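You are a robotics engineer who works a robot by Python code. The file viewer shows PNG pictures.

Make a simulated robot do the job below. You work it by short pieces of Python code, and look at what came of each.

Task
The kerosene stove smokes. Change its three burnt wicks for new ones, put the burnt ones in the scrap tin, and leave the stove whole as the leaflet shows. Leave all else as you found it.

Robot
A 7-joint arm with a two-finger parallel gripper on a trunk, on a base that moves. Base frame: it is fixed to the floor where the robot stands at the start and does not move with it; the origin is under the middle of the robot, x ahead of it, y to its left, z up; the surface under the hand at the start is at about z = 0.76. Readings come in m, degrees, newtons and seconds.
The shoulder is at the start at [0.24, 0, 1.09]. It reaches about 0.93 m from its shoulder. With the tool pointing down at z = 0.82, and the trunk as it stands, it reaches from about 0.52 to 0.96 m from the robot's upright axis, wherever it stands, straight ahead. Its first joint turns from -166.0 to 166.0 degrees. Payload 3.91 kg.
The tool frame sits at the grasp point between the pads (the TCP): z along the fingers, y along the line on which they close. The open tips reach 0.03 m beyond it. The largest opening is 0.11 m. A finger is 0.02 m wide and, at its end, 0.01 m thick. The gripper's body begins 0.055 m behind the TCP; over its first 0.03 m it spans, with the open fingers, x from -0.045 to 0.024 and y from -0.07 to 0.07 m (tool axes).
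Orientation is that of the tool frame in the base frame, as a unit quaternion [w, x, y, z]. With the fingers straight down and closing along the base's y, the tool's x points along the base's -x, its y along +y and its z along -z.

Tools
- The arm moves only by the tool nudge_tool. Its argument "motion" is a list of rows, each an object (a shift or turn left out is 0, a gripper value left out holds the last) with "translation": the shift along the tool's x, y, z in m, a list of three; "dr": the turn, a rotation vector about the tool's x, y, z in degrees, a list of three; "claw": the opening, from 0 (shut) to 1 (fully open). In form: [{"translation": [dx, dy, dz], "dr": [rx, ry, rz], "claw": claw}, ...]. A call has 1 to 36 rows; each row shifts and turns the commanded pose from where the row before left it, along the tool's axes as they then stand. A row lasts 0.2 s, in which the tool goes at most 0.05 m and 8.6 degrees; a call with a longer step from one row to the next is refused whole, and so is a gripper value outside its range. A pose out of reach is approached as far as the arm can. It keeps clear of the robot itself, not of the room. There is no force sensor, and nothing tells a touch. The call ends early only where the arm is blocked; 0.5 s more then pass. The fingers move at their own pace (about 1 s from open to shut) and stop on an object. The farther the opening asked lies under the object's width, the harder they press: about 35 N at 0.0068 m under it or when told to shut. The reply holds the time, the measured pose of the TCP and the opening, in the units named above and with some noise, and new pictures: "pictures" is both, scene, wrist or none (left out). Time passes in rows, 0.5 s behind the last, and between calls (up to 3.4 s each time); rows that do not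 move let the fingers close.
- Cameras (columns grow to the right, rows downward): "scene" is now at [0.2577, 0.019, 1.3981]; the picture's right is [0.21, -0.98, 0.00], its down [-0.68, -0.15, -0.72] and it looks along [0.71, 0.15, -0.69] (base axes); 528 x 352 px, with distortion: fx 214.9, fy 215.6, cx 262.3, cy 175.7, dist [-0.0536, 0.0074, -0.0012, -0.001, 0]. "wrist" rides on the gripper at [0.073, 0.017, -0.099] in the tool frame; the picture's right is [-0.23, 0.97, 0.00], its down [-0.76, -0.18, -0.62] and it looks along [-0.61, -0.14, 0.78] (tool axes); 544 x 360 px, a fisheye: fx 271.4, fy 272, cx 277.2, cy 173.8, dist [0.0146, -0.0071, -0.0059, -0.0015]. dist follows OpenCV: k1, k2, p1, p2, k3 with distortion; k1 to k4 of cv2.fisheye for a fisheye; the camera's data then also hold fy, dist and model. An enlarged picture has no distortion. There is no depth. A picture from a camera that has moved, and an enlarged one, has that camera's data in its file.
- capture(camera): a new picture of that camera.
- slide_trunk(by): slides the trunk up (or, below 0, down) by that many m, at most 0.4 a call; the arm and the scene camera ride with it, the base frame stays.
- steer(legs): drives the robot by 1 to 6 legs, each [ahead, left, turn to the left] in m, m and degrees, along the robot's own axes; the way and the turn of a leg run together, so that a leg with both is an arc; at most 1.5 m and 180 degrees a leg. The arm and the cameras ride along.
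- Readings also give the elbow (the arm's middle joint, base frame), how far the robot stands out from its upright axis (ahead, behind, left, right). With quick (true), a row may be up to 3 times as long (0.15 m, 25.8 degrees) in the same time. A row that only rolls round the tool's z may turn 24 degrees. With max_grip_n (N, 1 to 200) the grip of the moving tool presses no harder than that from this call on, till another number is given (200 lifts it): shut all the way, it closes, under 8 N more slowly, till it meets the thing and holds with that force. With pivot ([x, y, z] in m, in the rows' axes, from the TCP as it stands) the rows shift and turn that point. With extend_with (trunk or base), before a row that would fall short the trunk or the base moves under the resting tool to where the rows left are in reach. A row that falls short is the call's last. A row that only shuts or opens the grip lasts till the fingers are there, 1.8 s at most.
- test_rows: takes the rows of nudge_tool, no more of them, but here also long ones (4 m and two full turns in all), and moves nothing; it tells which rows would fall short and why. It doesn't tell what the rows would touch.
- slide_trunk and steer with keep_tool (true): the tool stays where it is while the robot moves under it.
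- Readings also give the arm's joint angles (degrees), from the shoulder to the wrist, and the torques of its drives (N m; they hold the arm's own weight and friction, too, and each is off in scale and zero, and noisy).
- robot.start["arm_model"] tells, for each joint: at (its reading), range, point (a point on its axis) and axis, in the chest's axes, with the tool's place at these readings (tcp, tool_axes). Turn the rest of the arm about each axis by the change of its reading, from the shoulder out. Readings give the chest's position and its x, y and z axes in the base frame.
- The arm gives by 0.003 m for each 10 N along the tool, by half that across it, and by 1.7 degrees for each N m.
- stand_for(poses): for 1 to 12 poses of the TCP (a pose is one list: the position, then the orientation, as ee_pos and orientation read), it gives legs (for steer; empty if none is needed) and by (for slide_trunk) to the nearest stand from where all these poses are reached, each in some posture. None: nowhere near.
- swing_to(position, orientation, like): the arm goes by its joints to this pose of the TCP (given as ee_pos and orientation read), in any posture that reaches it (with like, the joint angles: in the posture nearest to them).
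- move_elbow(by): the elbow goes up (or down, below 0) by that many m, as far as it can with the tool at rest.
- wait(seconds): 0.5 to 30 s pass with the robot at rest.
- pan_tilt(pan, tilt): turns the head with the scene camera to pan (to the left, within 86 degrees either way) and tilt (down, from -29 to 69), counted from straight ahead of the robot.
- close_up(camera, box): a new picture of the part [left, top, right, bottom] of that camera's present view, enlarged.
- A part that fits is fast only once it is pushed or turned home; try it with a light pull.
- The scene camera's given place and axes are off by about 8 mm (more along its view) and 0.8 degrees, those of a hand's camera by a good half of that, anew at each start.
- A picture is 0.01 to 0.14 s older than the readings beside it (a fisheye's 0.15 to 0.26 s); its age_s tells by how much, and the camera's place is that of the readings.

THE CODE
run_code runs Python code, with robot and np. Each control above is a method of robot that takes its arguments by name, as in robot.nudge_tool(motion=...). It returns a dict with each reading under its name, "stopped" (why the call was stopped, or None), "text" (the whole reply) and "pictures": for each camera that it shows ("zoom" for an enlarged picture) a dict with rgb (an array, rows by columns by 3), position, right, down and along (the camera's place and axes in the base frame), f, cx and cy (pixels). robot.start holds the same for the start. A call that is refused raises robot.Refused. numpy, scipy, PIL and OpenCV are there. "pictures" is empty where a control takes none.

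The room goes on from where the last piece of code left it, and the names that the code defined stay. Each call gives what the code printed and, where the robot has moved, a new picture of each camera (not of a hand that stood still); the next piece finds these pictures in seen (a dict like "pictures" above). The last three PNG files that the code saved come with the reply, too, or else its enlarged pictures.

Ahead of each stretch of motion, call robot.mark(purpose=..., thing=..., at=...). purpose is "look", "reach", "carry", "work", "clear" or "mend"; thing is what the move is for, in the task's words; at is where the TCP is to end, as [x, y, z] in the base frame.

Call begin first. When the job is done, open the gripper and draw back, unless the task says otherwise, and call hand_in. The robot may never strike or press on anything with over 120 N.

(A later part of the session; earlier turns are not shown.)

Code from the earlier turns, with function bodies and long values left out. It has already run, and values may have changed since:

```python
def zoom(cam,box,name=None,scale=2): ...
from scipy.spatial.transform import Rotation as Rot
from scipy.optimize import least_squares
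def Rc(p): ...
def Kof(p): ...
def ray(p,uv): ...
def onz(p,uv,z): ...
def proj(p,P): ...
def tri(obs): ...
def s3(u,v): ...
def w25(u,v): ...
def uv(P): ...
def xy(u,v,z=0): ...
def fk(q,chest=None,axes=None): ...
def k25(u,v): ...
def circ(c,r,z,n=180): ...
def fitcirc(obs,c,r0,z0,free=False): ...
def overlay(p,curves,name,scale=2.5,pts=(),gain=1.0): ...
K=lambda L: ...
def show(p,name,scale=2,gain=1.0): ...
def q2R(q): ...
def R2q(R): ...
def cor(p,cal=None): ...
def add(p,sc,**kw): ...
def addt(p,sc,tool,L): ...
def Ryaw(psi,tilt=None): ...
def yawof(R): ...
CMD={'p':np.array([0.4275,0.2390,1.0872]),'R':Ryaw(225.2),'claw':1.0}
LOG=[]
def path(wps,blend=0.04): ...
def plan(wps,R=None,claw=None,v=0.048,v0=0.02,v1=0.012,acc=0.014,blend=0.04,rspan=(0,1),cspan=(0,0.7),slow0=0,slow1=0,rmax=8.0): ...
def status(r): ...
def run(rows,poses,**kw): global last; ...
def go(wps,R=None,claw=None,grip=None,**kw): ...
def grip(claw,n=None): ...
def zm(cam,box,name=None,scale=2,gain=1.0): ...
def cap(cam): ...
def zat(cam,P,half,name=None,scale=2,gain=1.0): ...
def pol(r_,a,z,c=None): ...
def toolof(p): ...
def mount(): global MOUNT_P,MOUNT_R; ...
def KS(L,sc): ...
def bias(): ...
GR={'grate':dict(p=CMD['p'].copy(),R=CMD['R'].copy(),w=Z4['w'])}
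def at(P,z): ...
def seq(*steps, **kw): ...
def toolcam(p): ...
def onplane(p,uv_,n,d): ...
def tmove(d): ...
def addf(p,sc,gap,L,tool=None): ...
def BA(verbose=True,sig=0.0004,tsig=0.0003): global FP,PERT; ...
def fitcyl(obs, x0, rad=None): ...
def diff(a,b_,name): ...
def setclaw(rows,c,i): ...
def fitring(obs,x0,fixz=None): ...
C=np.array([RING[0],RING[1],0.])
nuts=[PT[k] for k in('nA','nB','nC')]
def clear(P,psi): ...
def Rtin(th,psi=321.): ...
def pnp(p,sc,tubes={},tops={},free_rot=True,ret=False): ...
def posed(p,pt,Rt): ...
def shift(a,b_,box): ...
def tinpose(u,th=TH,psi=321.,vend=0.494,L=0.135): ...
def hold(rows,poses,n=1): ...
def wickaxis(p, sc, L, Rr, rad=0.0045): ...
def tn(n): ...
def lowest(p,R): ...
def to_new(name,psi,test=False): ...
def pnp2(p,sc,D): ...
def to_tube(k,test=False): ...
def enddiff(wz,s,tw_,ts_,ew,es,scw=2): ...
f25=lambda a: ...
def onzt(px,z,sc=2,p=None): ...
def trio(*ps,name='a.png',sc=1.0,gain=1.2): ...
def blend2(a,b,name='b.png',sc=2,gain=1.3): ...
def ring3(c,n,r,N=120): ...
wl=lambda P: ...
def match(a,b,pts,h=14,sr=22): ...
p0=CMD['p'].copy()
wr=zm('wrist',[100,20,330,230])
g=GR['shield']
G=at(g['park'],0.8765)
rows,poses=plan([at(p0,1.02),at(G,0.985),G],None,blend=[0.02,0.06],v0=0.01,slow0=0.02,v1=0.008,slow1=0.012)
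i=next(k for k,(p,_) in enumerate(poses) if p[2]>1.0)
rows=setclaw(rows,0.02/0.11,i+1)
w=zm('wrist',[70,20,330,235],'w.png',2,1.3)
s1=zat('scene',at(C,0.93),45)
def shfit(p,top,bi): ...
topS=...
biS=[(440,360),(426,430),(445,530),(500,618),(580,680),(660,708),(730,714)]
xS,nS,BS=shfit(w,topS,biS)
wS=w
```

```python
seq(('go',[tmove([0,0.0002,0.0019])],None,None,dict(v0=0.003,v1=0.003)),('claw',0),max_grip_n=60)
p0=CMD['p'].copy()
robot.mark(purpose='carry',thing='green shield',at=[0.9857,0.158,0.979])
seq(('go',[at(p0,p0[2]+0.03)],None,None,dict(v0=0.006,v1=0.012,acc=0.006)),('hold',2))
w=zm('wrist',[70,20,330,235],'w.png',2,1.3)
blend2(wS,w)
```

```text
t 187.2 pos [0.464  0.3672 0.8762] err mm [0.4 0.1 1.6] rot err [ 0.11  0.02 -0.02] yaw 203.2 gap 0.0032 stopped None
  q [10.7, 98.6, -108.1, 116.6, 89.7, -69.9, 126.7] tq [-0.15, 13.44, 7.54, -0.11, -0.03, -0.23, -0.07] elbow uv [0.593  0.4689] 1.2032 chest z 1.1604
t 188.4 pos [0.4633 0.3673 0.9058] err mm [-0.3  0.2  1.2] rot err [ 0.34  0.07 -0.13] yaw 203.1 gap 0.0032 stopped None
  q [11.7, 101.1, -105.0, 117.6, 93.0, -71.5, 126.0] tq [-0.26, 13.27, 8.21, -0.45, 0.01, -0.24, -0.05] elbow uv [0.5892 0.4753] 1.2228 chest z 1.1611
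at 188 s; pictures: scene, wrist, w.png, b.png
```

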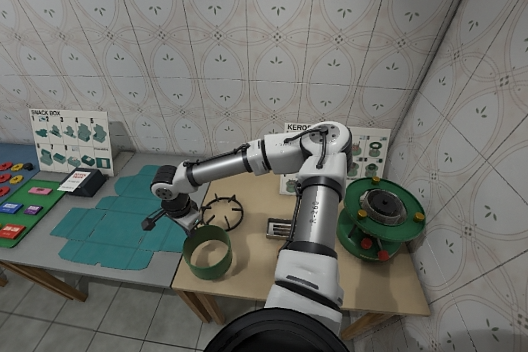

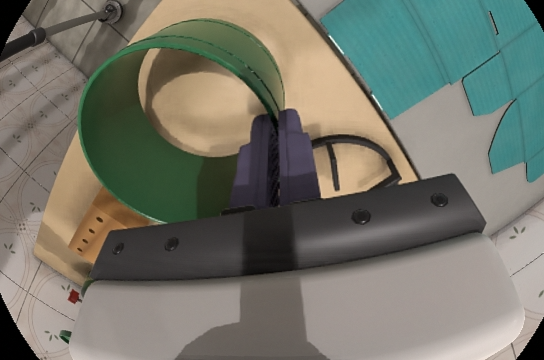

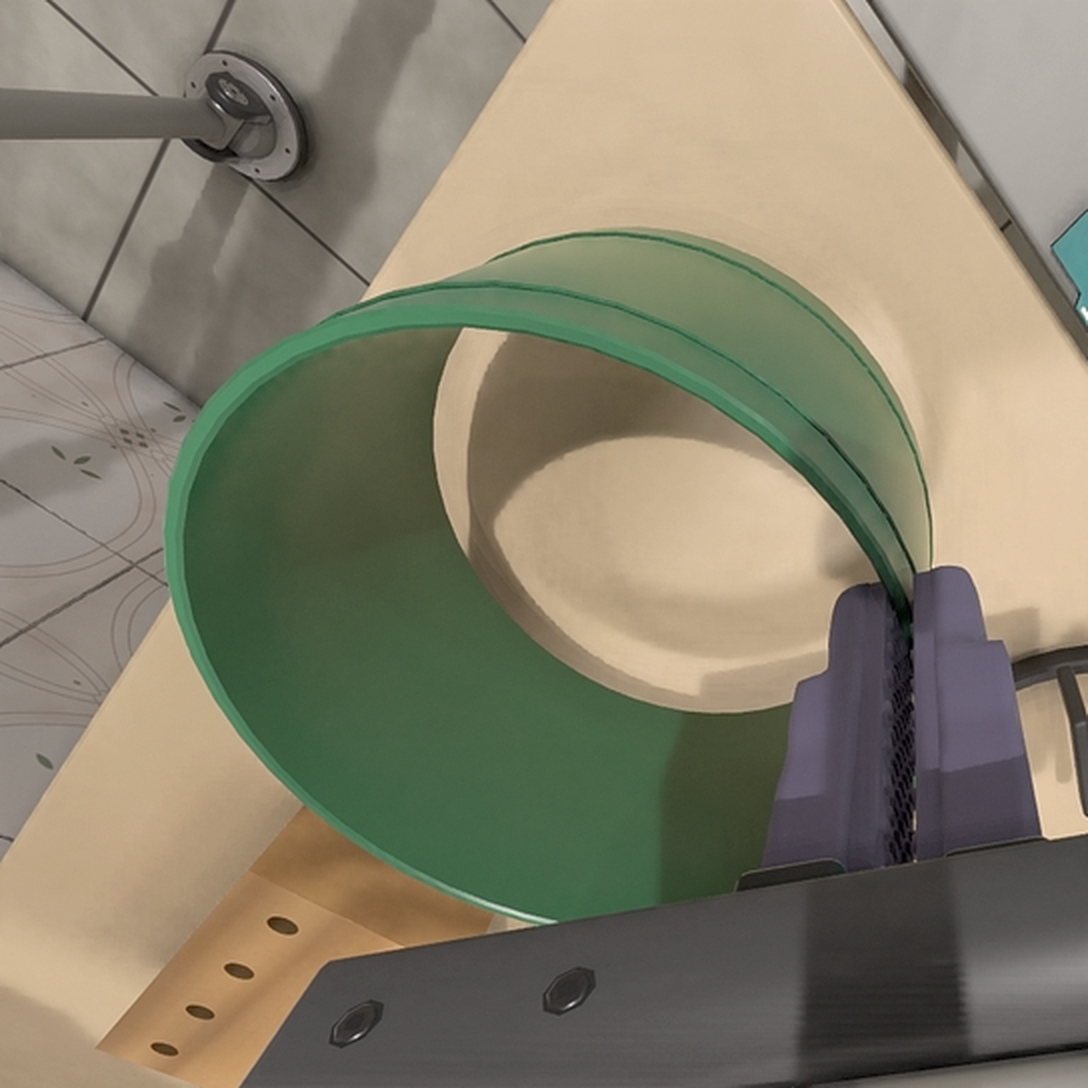

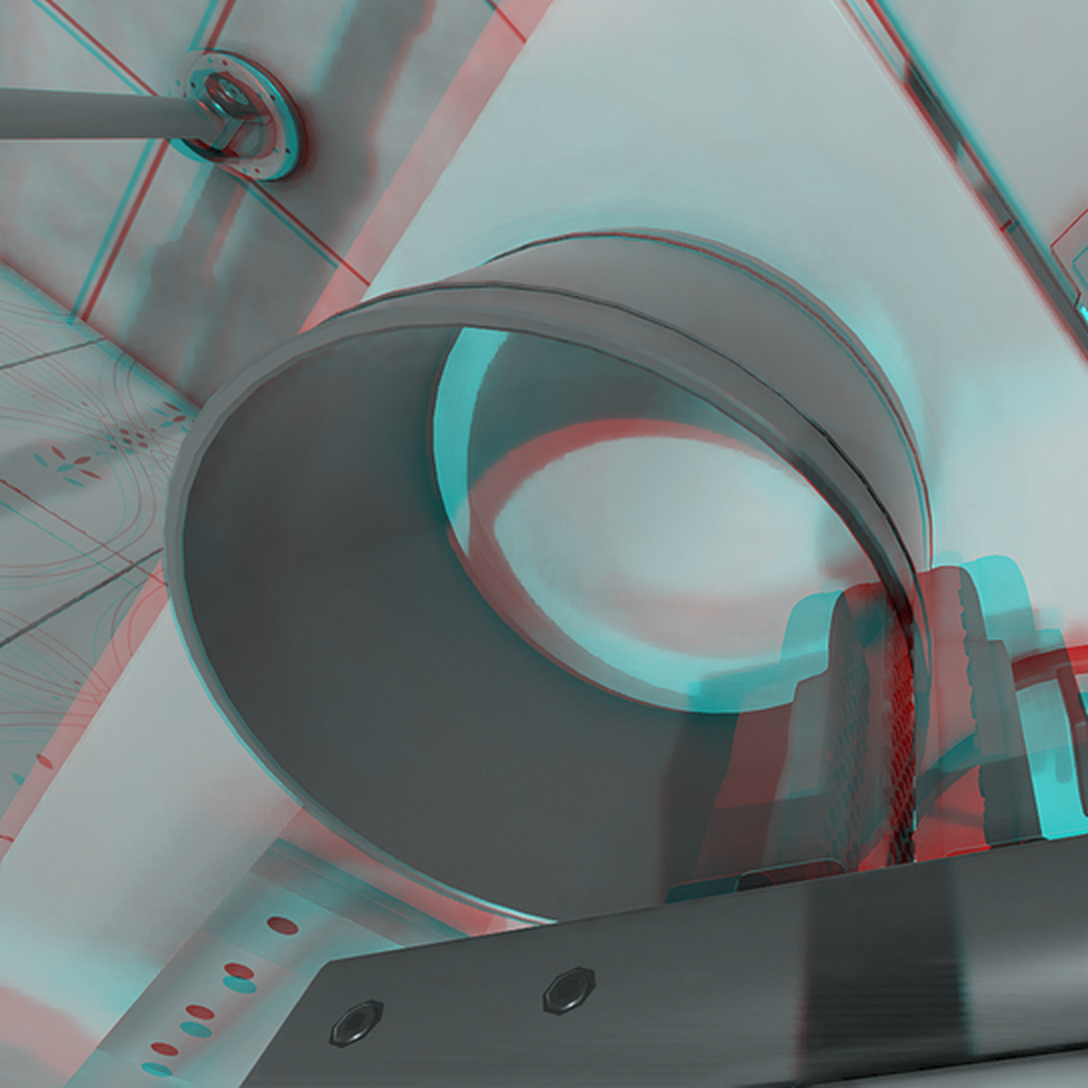

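```python
topS=[(440,326),(350,341),(250,392),(198,465),(185,550),(208,650),(283,765),(383,855),(480,902),(560,340),(680,386),(780,453),(860,543)]
biS=[(447,360),(433,430),(451,530),(505,617),(586,680),(666,708),(730,713),(785,707)]
xS,nS,BS=shfit(w,topS,biS);wS2=w
overlay(toolcam(w),[ring3(xS[:3],nS,0.067),ring3(BS,nS,0.067)],'o.png',2,gain=1.3)
Rn=Ryaw(203.2)@Rot.from_rotvec(np.radians([1.0,0,0])).as_matrix()
print('axis world after tilt',np.degrees((Rn@nS)[:2]))
p0=CMD['p'].copy();H=at(C,0.966)-Rn@BS;print(H)
rows,poses=plan([at(p0,1.05),at(p0+(H-p0)*0.55,1.122),at(H,1.122),H],Rn,blend=[0.07,0.08,0.03],v0=0.014,v1=0.008,v=0.044,acc=0.01,rspan=(0.2,0.7))
for p,R_ in poses:
    E=p+R_@BS;print(np.round(np.r_[uv(p),p[2]],3),'foot',np.round(np.r_[uv(E),E[2]],3),'rC',round(np.hypot(*(E-C)[:2]),3),'nut',round(min(np.hypot(*(E-n)[:2]) for n in nuts),3))
print(len(rows),robot.test_rows(motion=rows)['text'])
```

```text
top [ -0.4 -68.   28.3] tilt deg [-0.17  0.7 ] h 92.8 foot [ -0.7 -66.9 121.1] [ 0.1  0.   0.4  0.3 -0.2 -0.7 -1.1  0.7  0.5 -0.  -0.1 -0.1 -0.2  0.2 -0.   0.1  0.4  0.2 -0.6 -0.7  0.7 -0.   0.1]
axis world after tilt [ 0.2752 -0.2105]
[0.9849 0.1582 1.0859]
[0.577 0.129 0.924] foot [0.546 0.189 0.803] rC 0.563 nut 0.467
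[0.577 0.129 0.953] foot [0.546 0.189 0.832] rC 0.563 nut 0.467
[0.577 0.13  0.992] foot [0.547 0.189 0.871] rC 0.563 nut 0.466
[0.581 0.143 1.033] foot [0.551 0.203 0.912] rC 0.549 nut 0.453
[0.591 0.176 1.06 ] foot [0.561 0.235 0.939] rC 0.514 nut 0.418
[0.604 0.216 1.071] foot [0.573 0.276 0.95 ] rC 0.472 nut 0.376
[0.616 0.257 1.081] foot [0.585 0.317 0.96 ] rC 0.429 nut 0.334
[0.629 0.297 1.091] foot [0.598 0.358 0.97 ] rC 0.387 nut 0.291
[0.641 0.338 1.101] foot [0.61  0.398 0.98 ] rC 0.344 nut 0.248
[0.654 0.379 1.11 ] foot [0.623 0.44  0.99 ] rC 0.301 nut 0.206
[0.667 0.42  1.117] foot [0.635 0.481 0.997] rC 0.258 nut 0.163
[0.68  0.462 1.121] foot [0.648 0.523 1.001] rC 0.214 nut 0.12
[0.693 0.503 1.122] foot [0.661 0.565 1.002] rC 0.17 nut 0.078
[0.705 0.545 1.122] foot [0.674 0.607 1.002] rC 0.126 nut 0.039
[0.718 0.587 1.122] foot [0.687 0.648 1.002] rC 0.083 nut 0.03
[0.731 0.626 1.122] foot [0.699 0.688 1.002] rC 0.041 nut 0.061
[0.74  0.656 1.117] foot [0.708 0.717 0.997] rC 0.01 nut 0.09
[0.743 0.666 1.098] foot [0.711 0.727 0.978] rC 0.0 nut 0.1
[0.743 0.666 1.086] foot [0.711 0.727 0.966] rC 0.0 nut 0.1
19 every row is in reach
at 188 s; pictures: scene, wrist, o.png
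```

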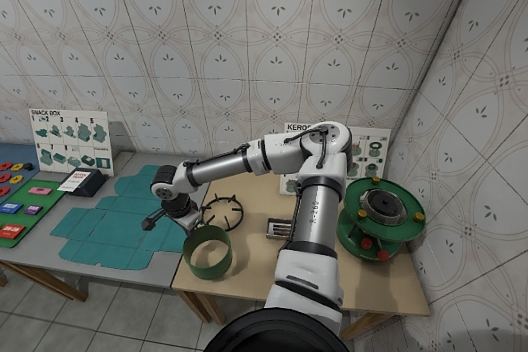

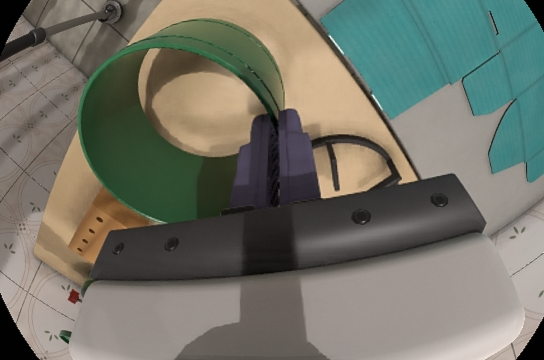

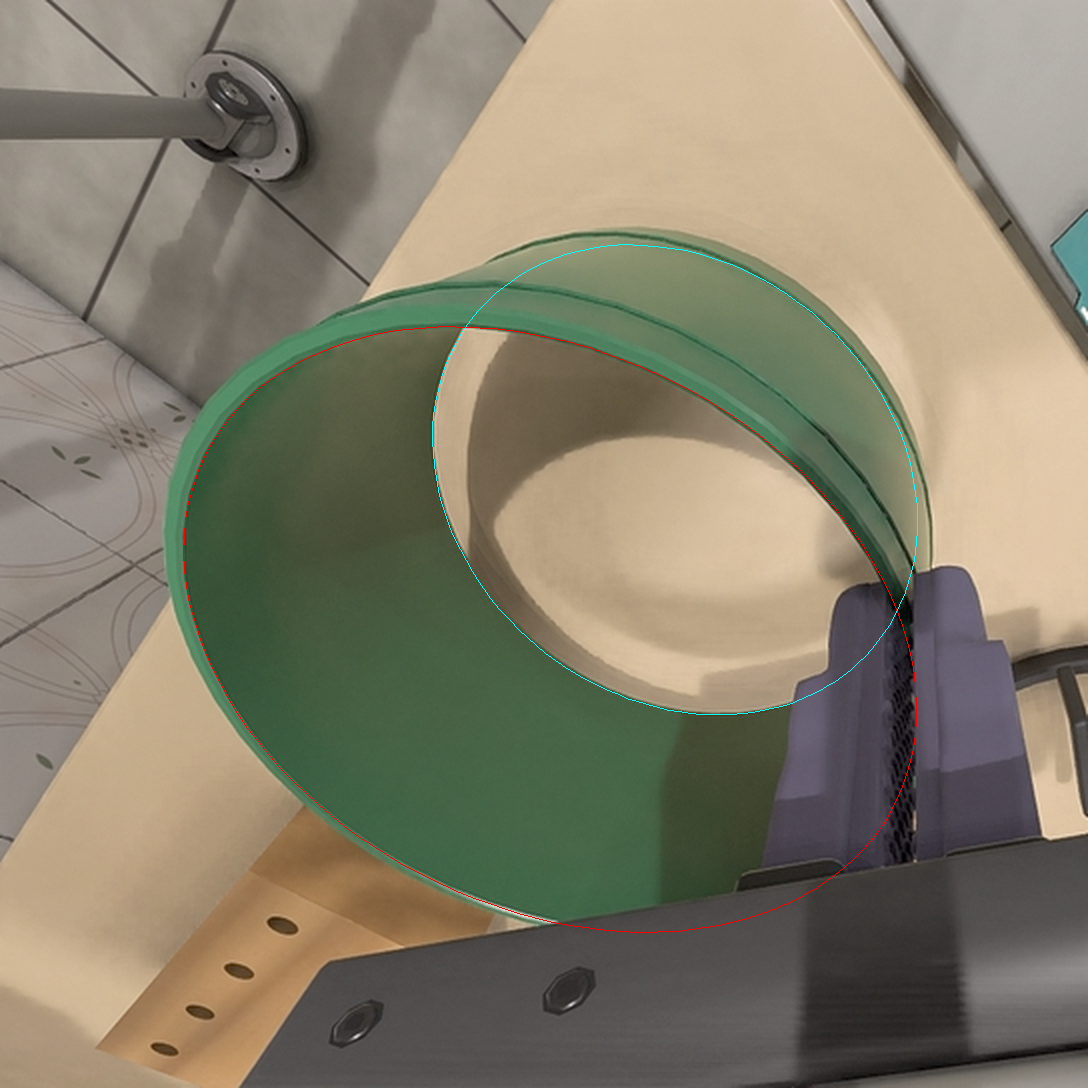

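```python
Rn=Ryaw(203.2)@Rot.from_rotvec(np.radians([0.75,0,0])).as_matrix()
H=at(C,0.940)-Rn@BS+np.array([0.0005,-0.0008,0]);print(H)
rows,poses=plan([at(p0,1.05),at(p0+(H-p0)*0.55,1.115),at(H,1.115),H],Rn,blend=[0.07,0.08,0.025],v0=0.014,v1=0.007,slow1=0.008,v=0.044,acc=0.01,rspan=(0.2,0.7))
for p,R_ in poses[-9:]:
    E=p+R_@BS;print(np.round(np.r_[uv(p),p[2]],3),'foot',np.round(np.r_[uv(E),E[2]],3),'rC',round(np.hypot(*(E-C)[:2]),3))
robot.mark(purpose='carry',thing='green shield',at=[float(x) for x in at(H,0.979)])
run(*hold(rows,poses,2))
w=zm('wrist',[70,20,330,235],'w.png',2,1.3)
w2=zm('wrist',[130,0,320,170],'w2.png',2,1.3)
s=zat('scene',at(C,0.95),50,'s.png',2,1.3)
```

```text
[0.9856 0.1569 1.0602]
[0.689 0.493 1.115] foot [0.657 0.554 0.995] rC 0.182
[0.701 0.534 1.115] foot [0.67  0.595 0.995] rC 0.139
[0.714 0.575 1.115] foot [0.682 0.635 0.995] rC 0.096
[0.726 0.615 1.115] foot [0.695 0.676 0.995] rC 0.054
[0.737 0.651 1.114] foot [0.706 0.712 0.994] rC 0.016
[0.742 0.667 1.095] foot [0.711 0.728 0.975] rC 0.001
[0.742 0.667 1.076] foot [0.711 0.728 0.956] rC 0.001
[0.742 0.667 1.067] foot [0.711 0.728 0.947] rC 0.001
[0.742 0.667 1.06 ] foot [0.711 0.728 0.94 ] rC 0.001
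t 193.0 pos [0.9845 0.1582 1.0594] err mm [-1.1  1.3 -0.8] rot err [0.02 0.16 0.12] yaw 203.3 gap 0.0032 stopped None
  q [65.1, 98.0, -83.5, 85.3, 97.1, -97.6, 43.0] tq [-0.26, 17.19, 8.87, -0.38, -0.13, -0.22, -0.02] elbow uv [0.3899 0.7228] 1.217 chest z 1.1614
at 193 s; pictures: scene, wrist, w.png, w2.png, s.png
```

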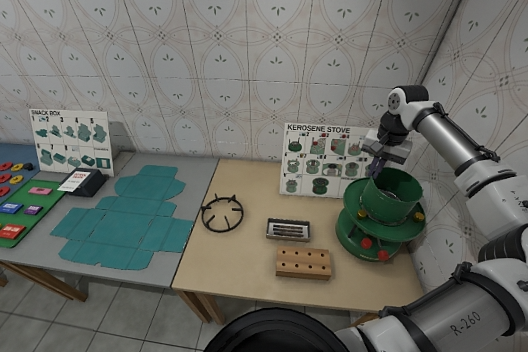

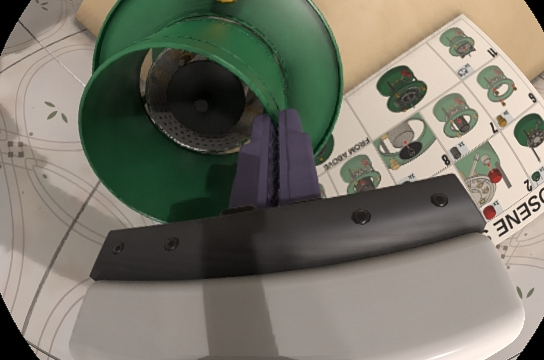

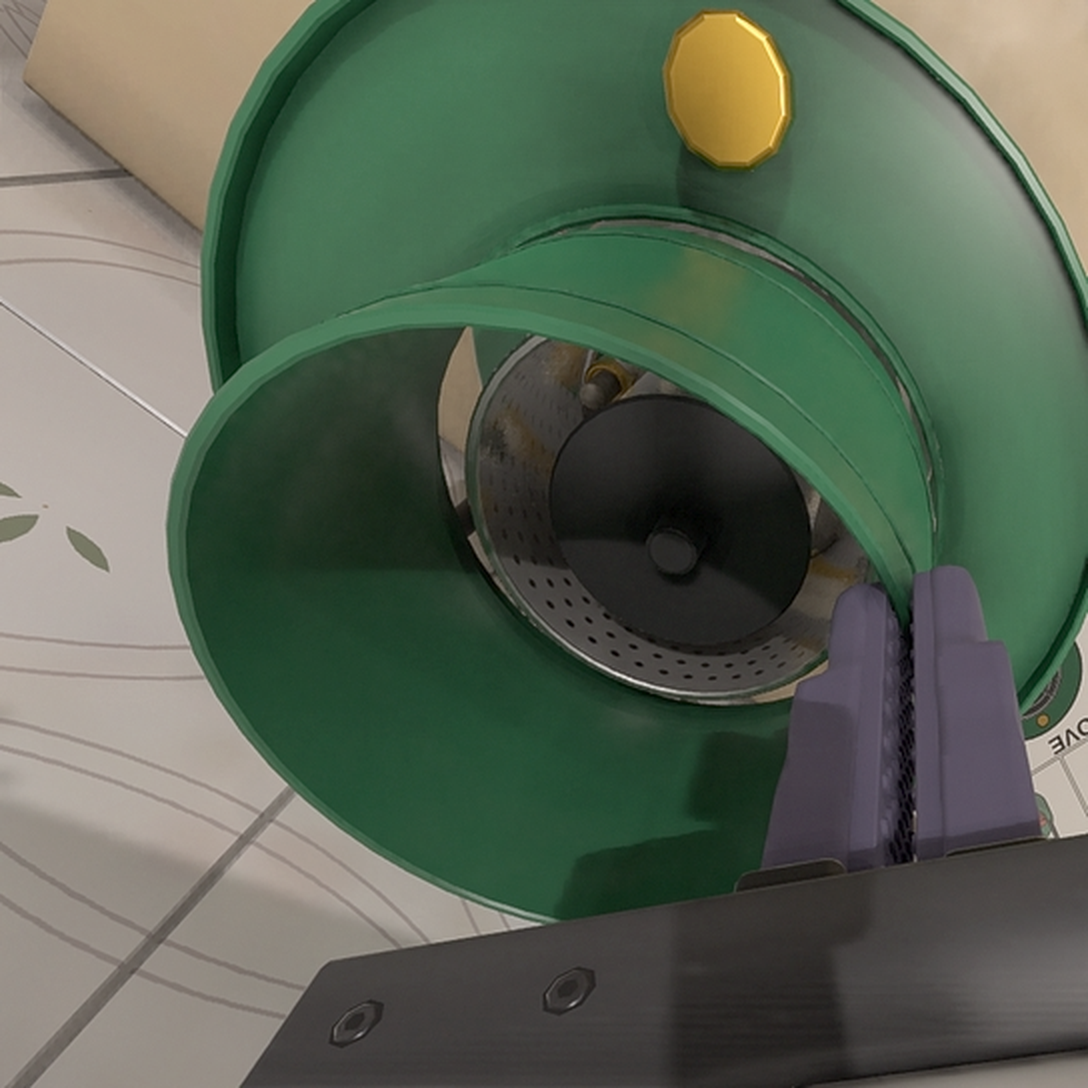

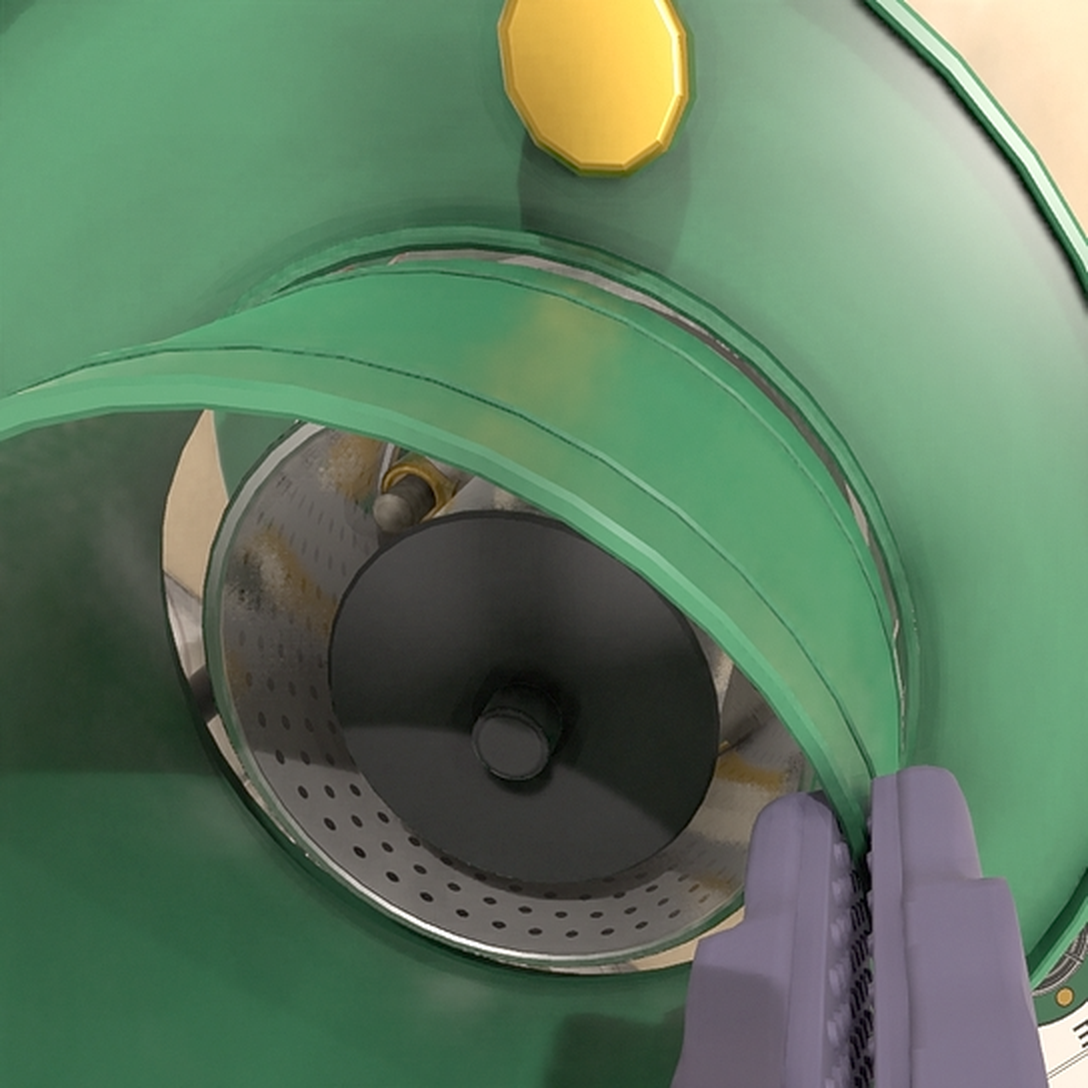

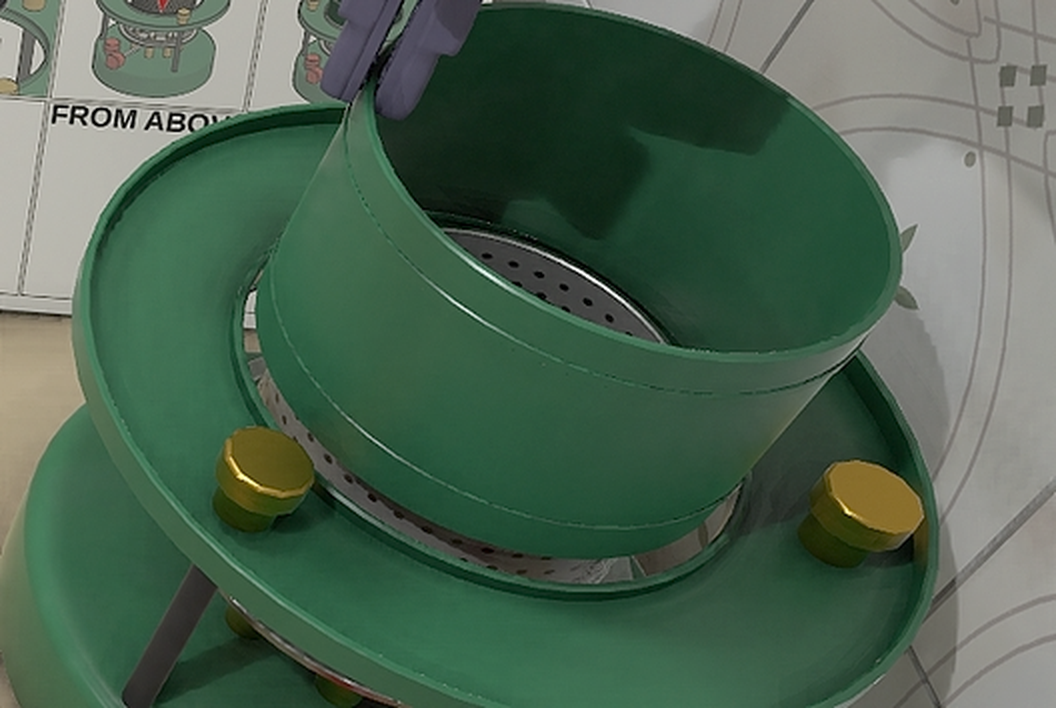

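```python
topS=[(440,326),(350,342),(250,394),(200,465),(187,550),(210,650),(286,765),(386,855),(480,901),(560,340),(680,386),(780,453),(860,543)]
biS=[(452,360),(438,430),(456,530),(510,617),(590,678),(670,706),(735,711),(785,706)]
xS,nS,BS=shfit(w,topS,biS)
t2=toolcam(w2);pt,Rt=toolof(w2);nz=Rt.T@np.array([0,0,-1.])
def fitflat(t,pts,r,x0,n):
    def res(x): P=onplane(t,KS(pts,2),n,x@n);return (np.linalg.norm(P-x,axis=1)-r)*1000
    s_=least_squares(res,x0);return s_.x,np.round(s_.fun,1)
xl,r=fitflat(t2,[(329,670),(345,595),(400,541),(480,520),(560,527),(690,635),(719,730),(700,810),(640,868),(560,882),(470,862),(390,805),(345,740)],0.0363,[0,-0.066,0.119],nz);print('lid',xl*1000,r)
xo,r=fitflat(t2,[(295,425),(235,495),(204,590),(210,690),(250,790),(310,865),(400,930),(500,963),(600,968),(700,940)],0.0568,[0,-0.066,0.115],nz);print('osleeve',xo*1000,r)
print('C by reading',Rt.T@(at(C,0.941)-pt)*1000,'down in tool',np.degrees(nz[:2]),'axis world',np.degrees((Rt@nS)[:2]))
overlay(t2,[ring3(xS[:3],nS,0.067),ring3(BS,nS,0.067),ring3(BS,nS,0.070),ring3(xl,nz,0.0363),ring3(xo,nz,0.0568),ring3(xl+nz*0.010,nz,0.074)],'o.png',2,gain=1.3)
overlay(cor(s),[ring3(pt+Rt@xS[:3],Rt@nS,0.070),ring3(pt+Rt@BS,Rt@nS,0.070),circ(C,0.074,0.931)],'o2.png',2,gain=1.3)
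```

```text
top [ -0.5 -68.   28.4] tilt deg [-0.27  0.93] h 94.1 foot [ -0.9 -66.4 122.5] [ 0.2 -0.   0.4  0.3 -0.1 -0.6 -1.1  0.7  0.5 -0.  -0.1 -0.1 -0.2  0.1 -0.1  0.1  0.6  0.  -0.7 -0.7  0.8 -0.   0.1]
lid [ -3.0532 -67.1218 119.0706] [ 0.4  0.5 -0.1 -0.7  0.1 -0.2  0.1  0.3  0.6 -0.5 -0.5 -0.3  0.3]
osleeve [ -2.0216 -67.8121 115.4298] [ 0.3 -0.1 -0.3 -0.3  0.2  0.4  0.4 -0.4 -0.4  0.3]
C by reading [ -1.6337 -67.6355 120.7043] down in tool [-0.2587  0.6612] axis world [-0.0916  0.2551]
at 193 s; pictures: o.png, o2.png
```

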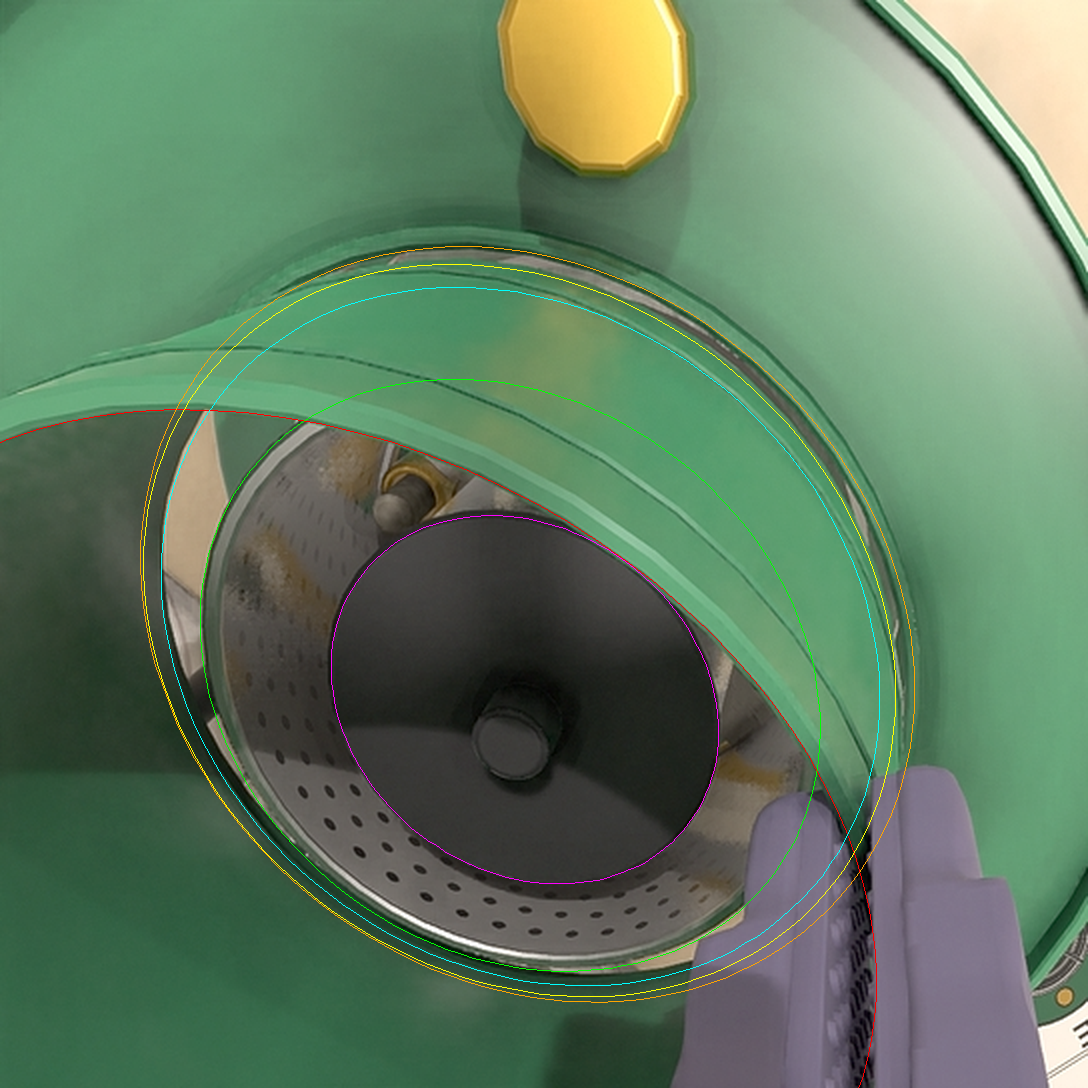

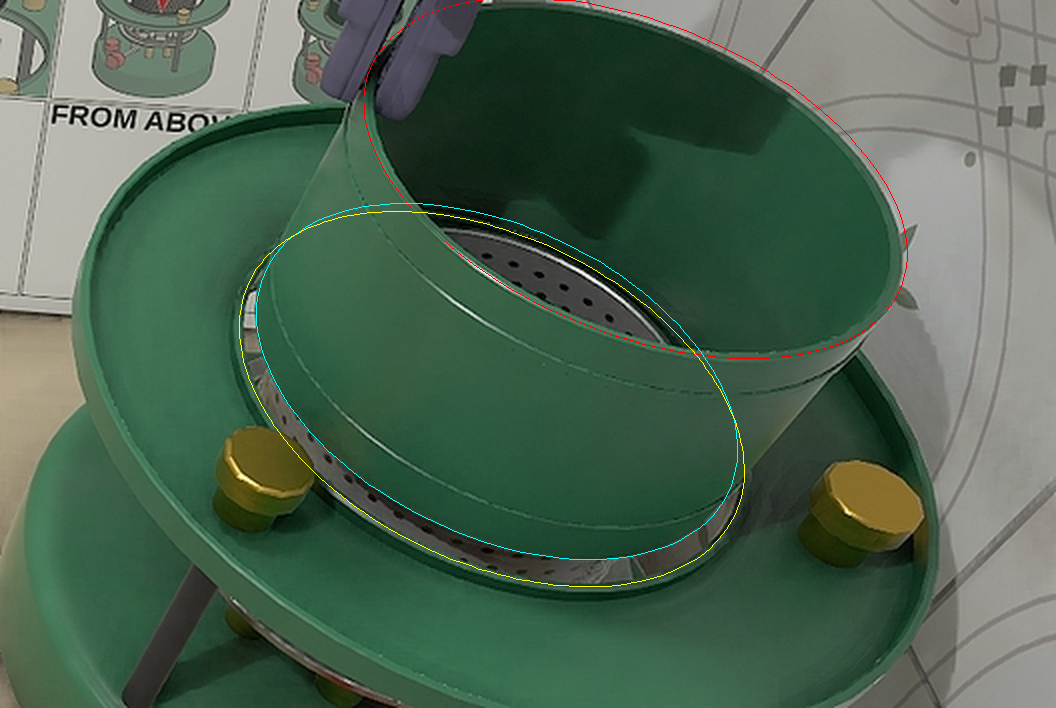

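```python
a=tmove([-0.0014,-0.0009,0.003]);b=at(a,0.989)
seq(('go',[a,b],None,None,dict(v0=0.005,v=0.014,v1=0.004,acc=0.004,blend=0.002)),('hold',2))
w=zm('wrist',[70,20,330,235],'w.png',2,1.3)
s=zat('scene',at(C,0.94),45,'s.png',2,1.3)
```

```text
t 195.0 pos [0.9842 0.1576 0.9888] err mm [-3.1  1.  -0.2] rot err [0.02 0.16 0.12] yaw 203.3 gap 0.0032 stopped None
  q [65.7, 92.7, -88.1, 87.2, 92.2, -92.6, 43.5] tq [-0.04, 17.77, 9.22, 0.15, -0.05, -0.36, -0.02] elbow uv [0.3858 0.7289] 1.1798 chest z 1.1613
at 195 s; pictures: scene, wrist, w.png, s.png
```

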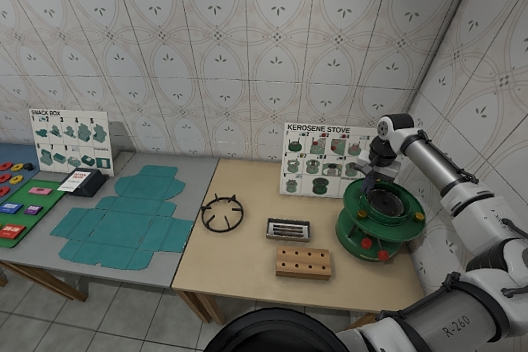

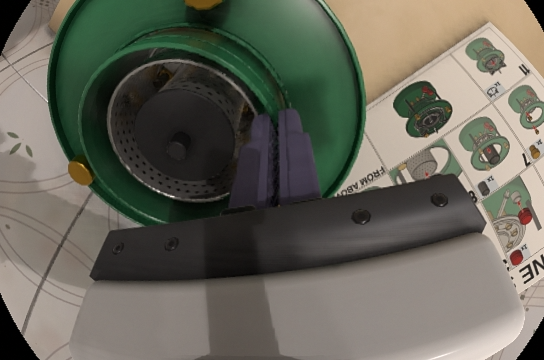

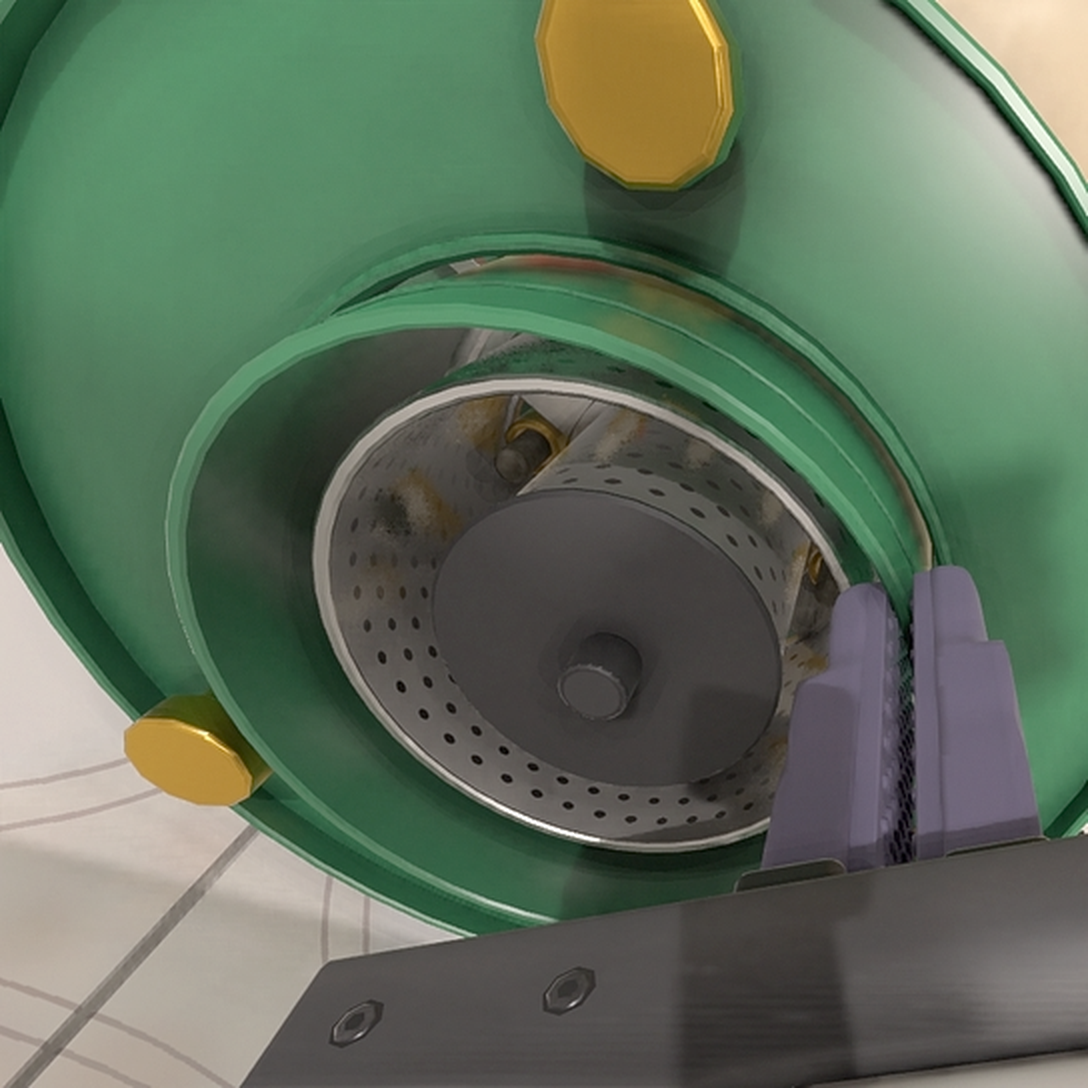

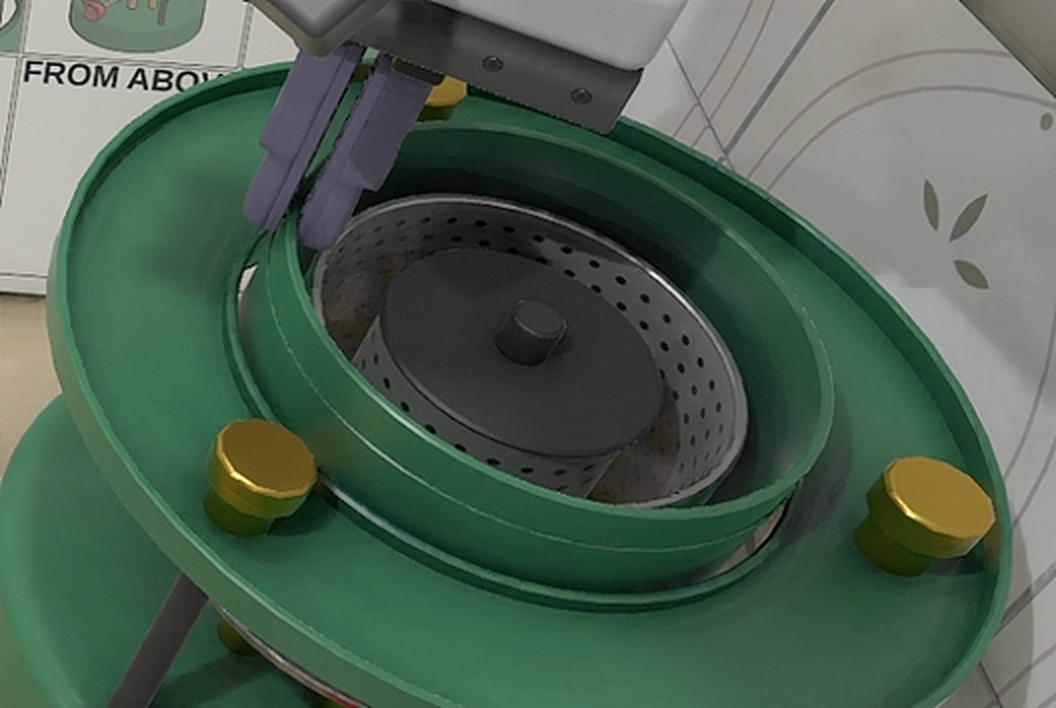

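```python
tw=toolcam(w);pt,Rt=toolof(w);nz=Rt.T@np.array([0,0,-1.])
xl,r=fitflat(tw,[(433,600),(450,545),(500,507),(570,496),(650,516),(730,572),(777,650),(770,725),(720,774),(650,786),(560,767),(490,720),(445,660)],0.0363,[0,-0.066,0.048],nz);print('lid',xl*1000,r)
xo,r=fitflat(tw,[(520,378),(420,392),(345,455),(313,550),(325,640),(380,730),(470,805),(570,843),(660,853),(750,838),(620,393),(720,441),(800,511),(845,580)],0.0568,[0,-0.066,0.044],nz);print('osleeve',xo*1000,r)
topS=[(440,326),(350,342),(250,394),(201,465),(187,550),(211,650),(287,765),(387,855),(480,901),(560,340),(680,386),(780,453),(860,543)]
xS2,r=fitflat(tw,topS,0.067,[0,-0.068,0.028],nS);print('shield top',xS2*1000)
for nm,x in(('lid',xl),('osl',xo)): print(nm,'centre at foot depth - foot',(x+nz*(BS[2]-x[2])-BS)*1000)
print('sleeve rim z at the finger',(xo[2]-nz[1]*0.0568)*1000)
overlay(tw,[ring3(xS[:3],nS,0.067),ring3(BS,nS,0.067),ring3(xl,nz,0.0363),ring3(xo,nz,0.0568)],'o.png',2,gain=1.3)
```

```text
lid [ -2.4421 -67.6313  49.6185] [ 0.3  0.7  0.4 -0.  -0.7 -0.8  0.1  0.6  0.8 -0.4 -0.6 -0.6  0.1]
osleeve [ -1.1909 -68.4417  45.8443] [ 0.1  0.7 -0.3 -0.9 -0.2  0.3  0.9 -0.2 -0.5  0.   0.1 -0.1 -0.1  0. ]
shield top [ -0.5778 -67.8096  28.411 ]
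lid centre at foot depth - foot [-1.6249 -0.3615 -0.0048]
osl centre at foot depth - foot [-0.3797 -1.1291 -0.005 ]
sleeve rim z at the finger 45.20119816469835
at 195 s; pictures: o.png
```

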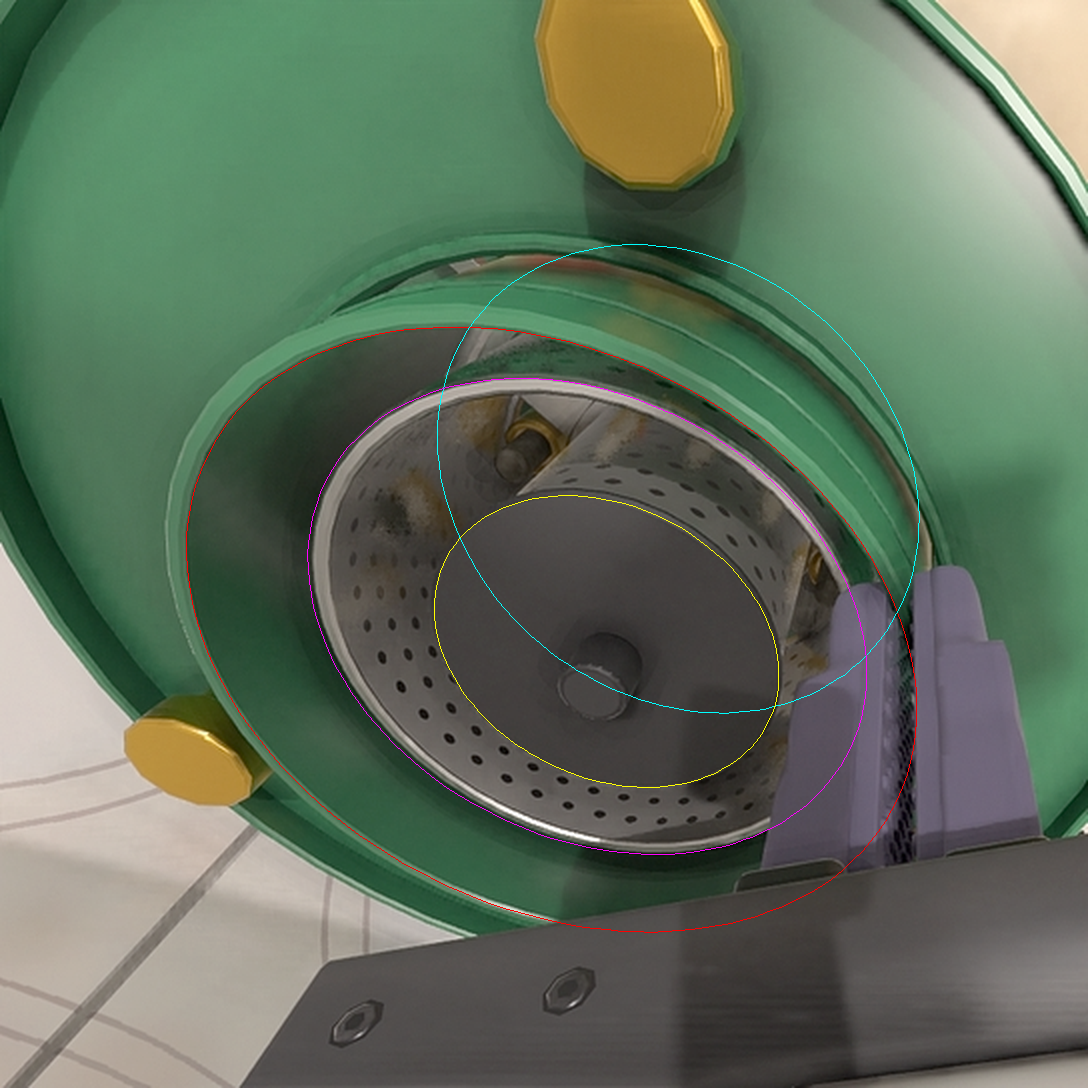

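```python
a=tmove([-0.0008,-0.0005,0.001]);b=at(a,0.9793)
seq(('go',[a],None,None,dict(v0=0.003,v1=0.003)),('go',[b],None,None,dict(v0=0.003,v=0.003,v1=0.002)),('hold',2))
w=zm('wrist',[70,20,330,235],'w.png',2,1.3)
s=zat('scene',at(C,0.94),45)
overlay(cor(s),[circ(C,0.070,0.949),circ(C,0.0568,0.945),circ(C,0.074,0.931)],'o.png',2,gain=1.3)
overlay(cor(GR['shield']['s']),[circ(C,0.070,0.949),circ(C,0.0568,0.945),circ(C,0.074,0.931)],'o2.png',2,gain=1.3)
```

```text
t 196.3 pos [0.9865 0.1561 0.9791] err mm [-1.7 -0.3 -0.2] rot err [0.02 0.16 0.12] yaw 203.3 gap 0.0032 stopped None
  q [65.8, 91.8, -88.6, 87.2, 91.4, -92.0, 43.4] tq [-0.57, 17.34, 8.97, -0.35, -0.13, -0.33, -0.06] elbow uv [0.3871 0.7293] 1.1726 chest z 1.1613
at 196 s; pictures: scene, wrist, w.png, o.png, o2.png
```

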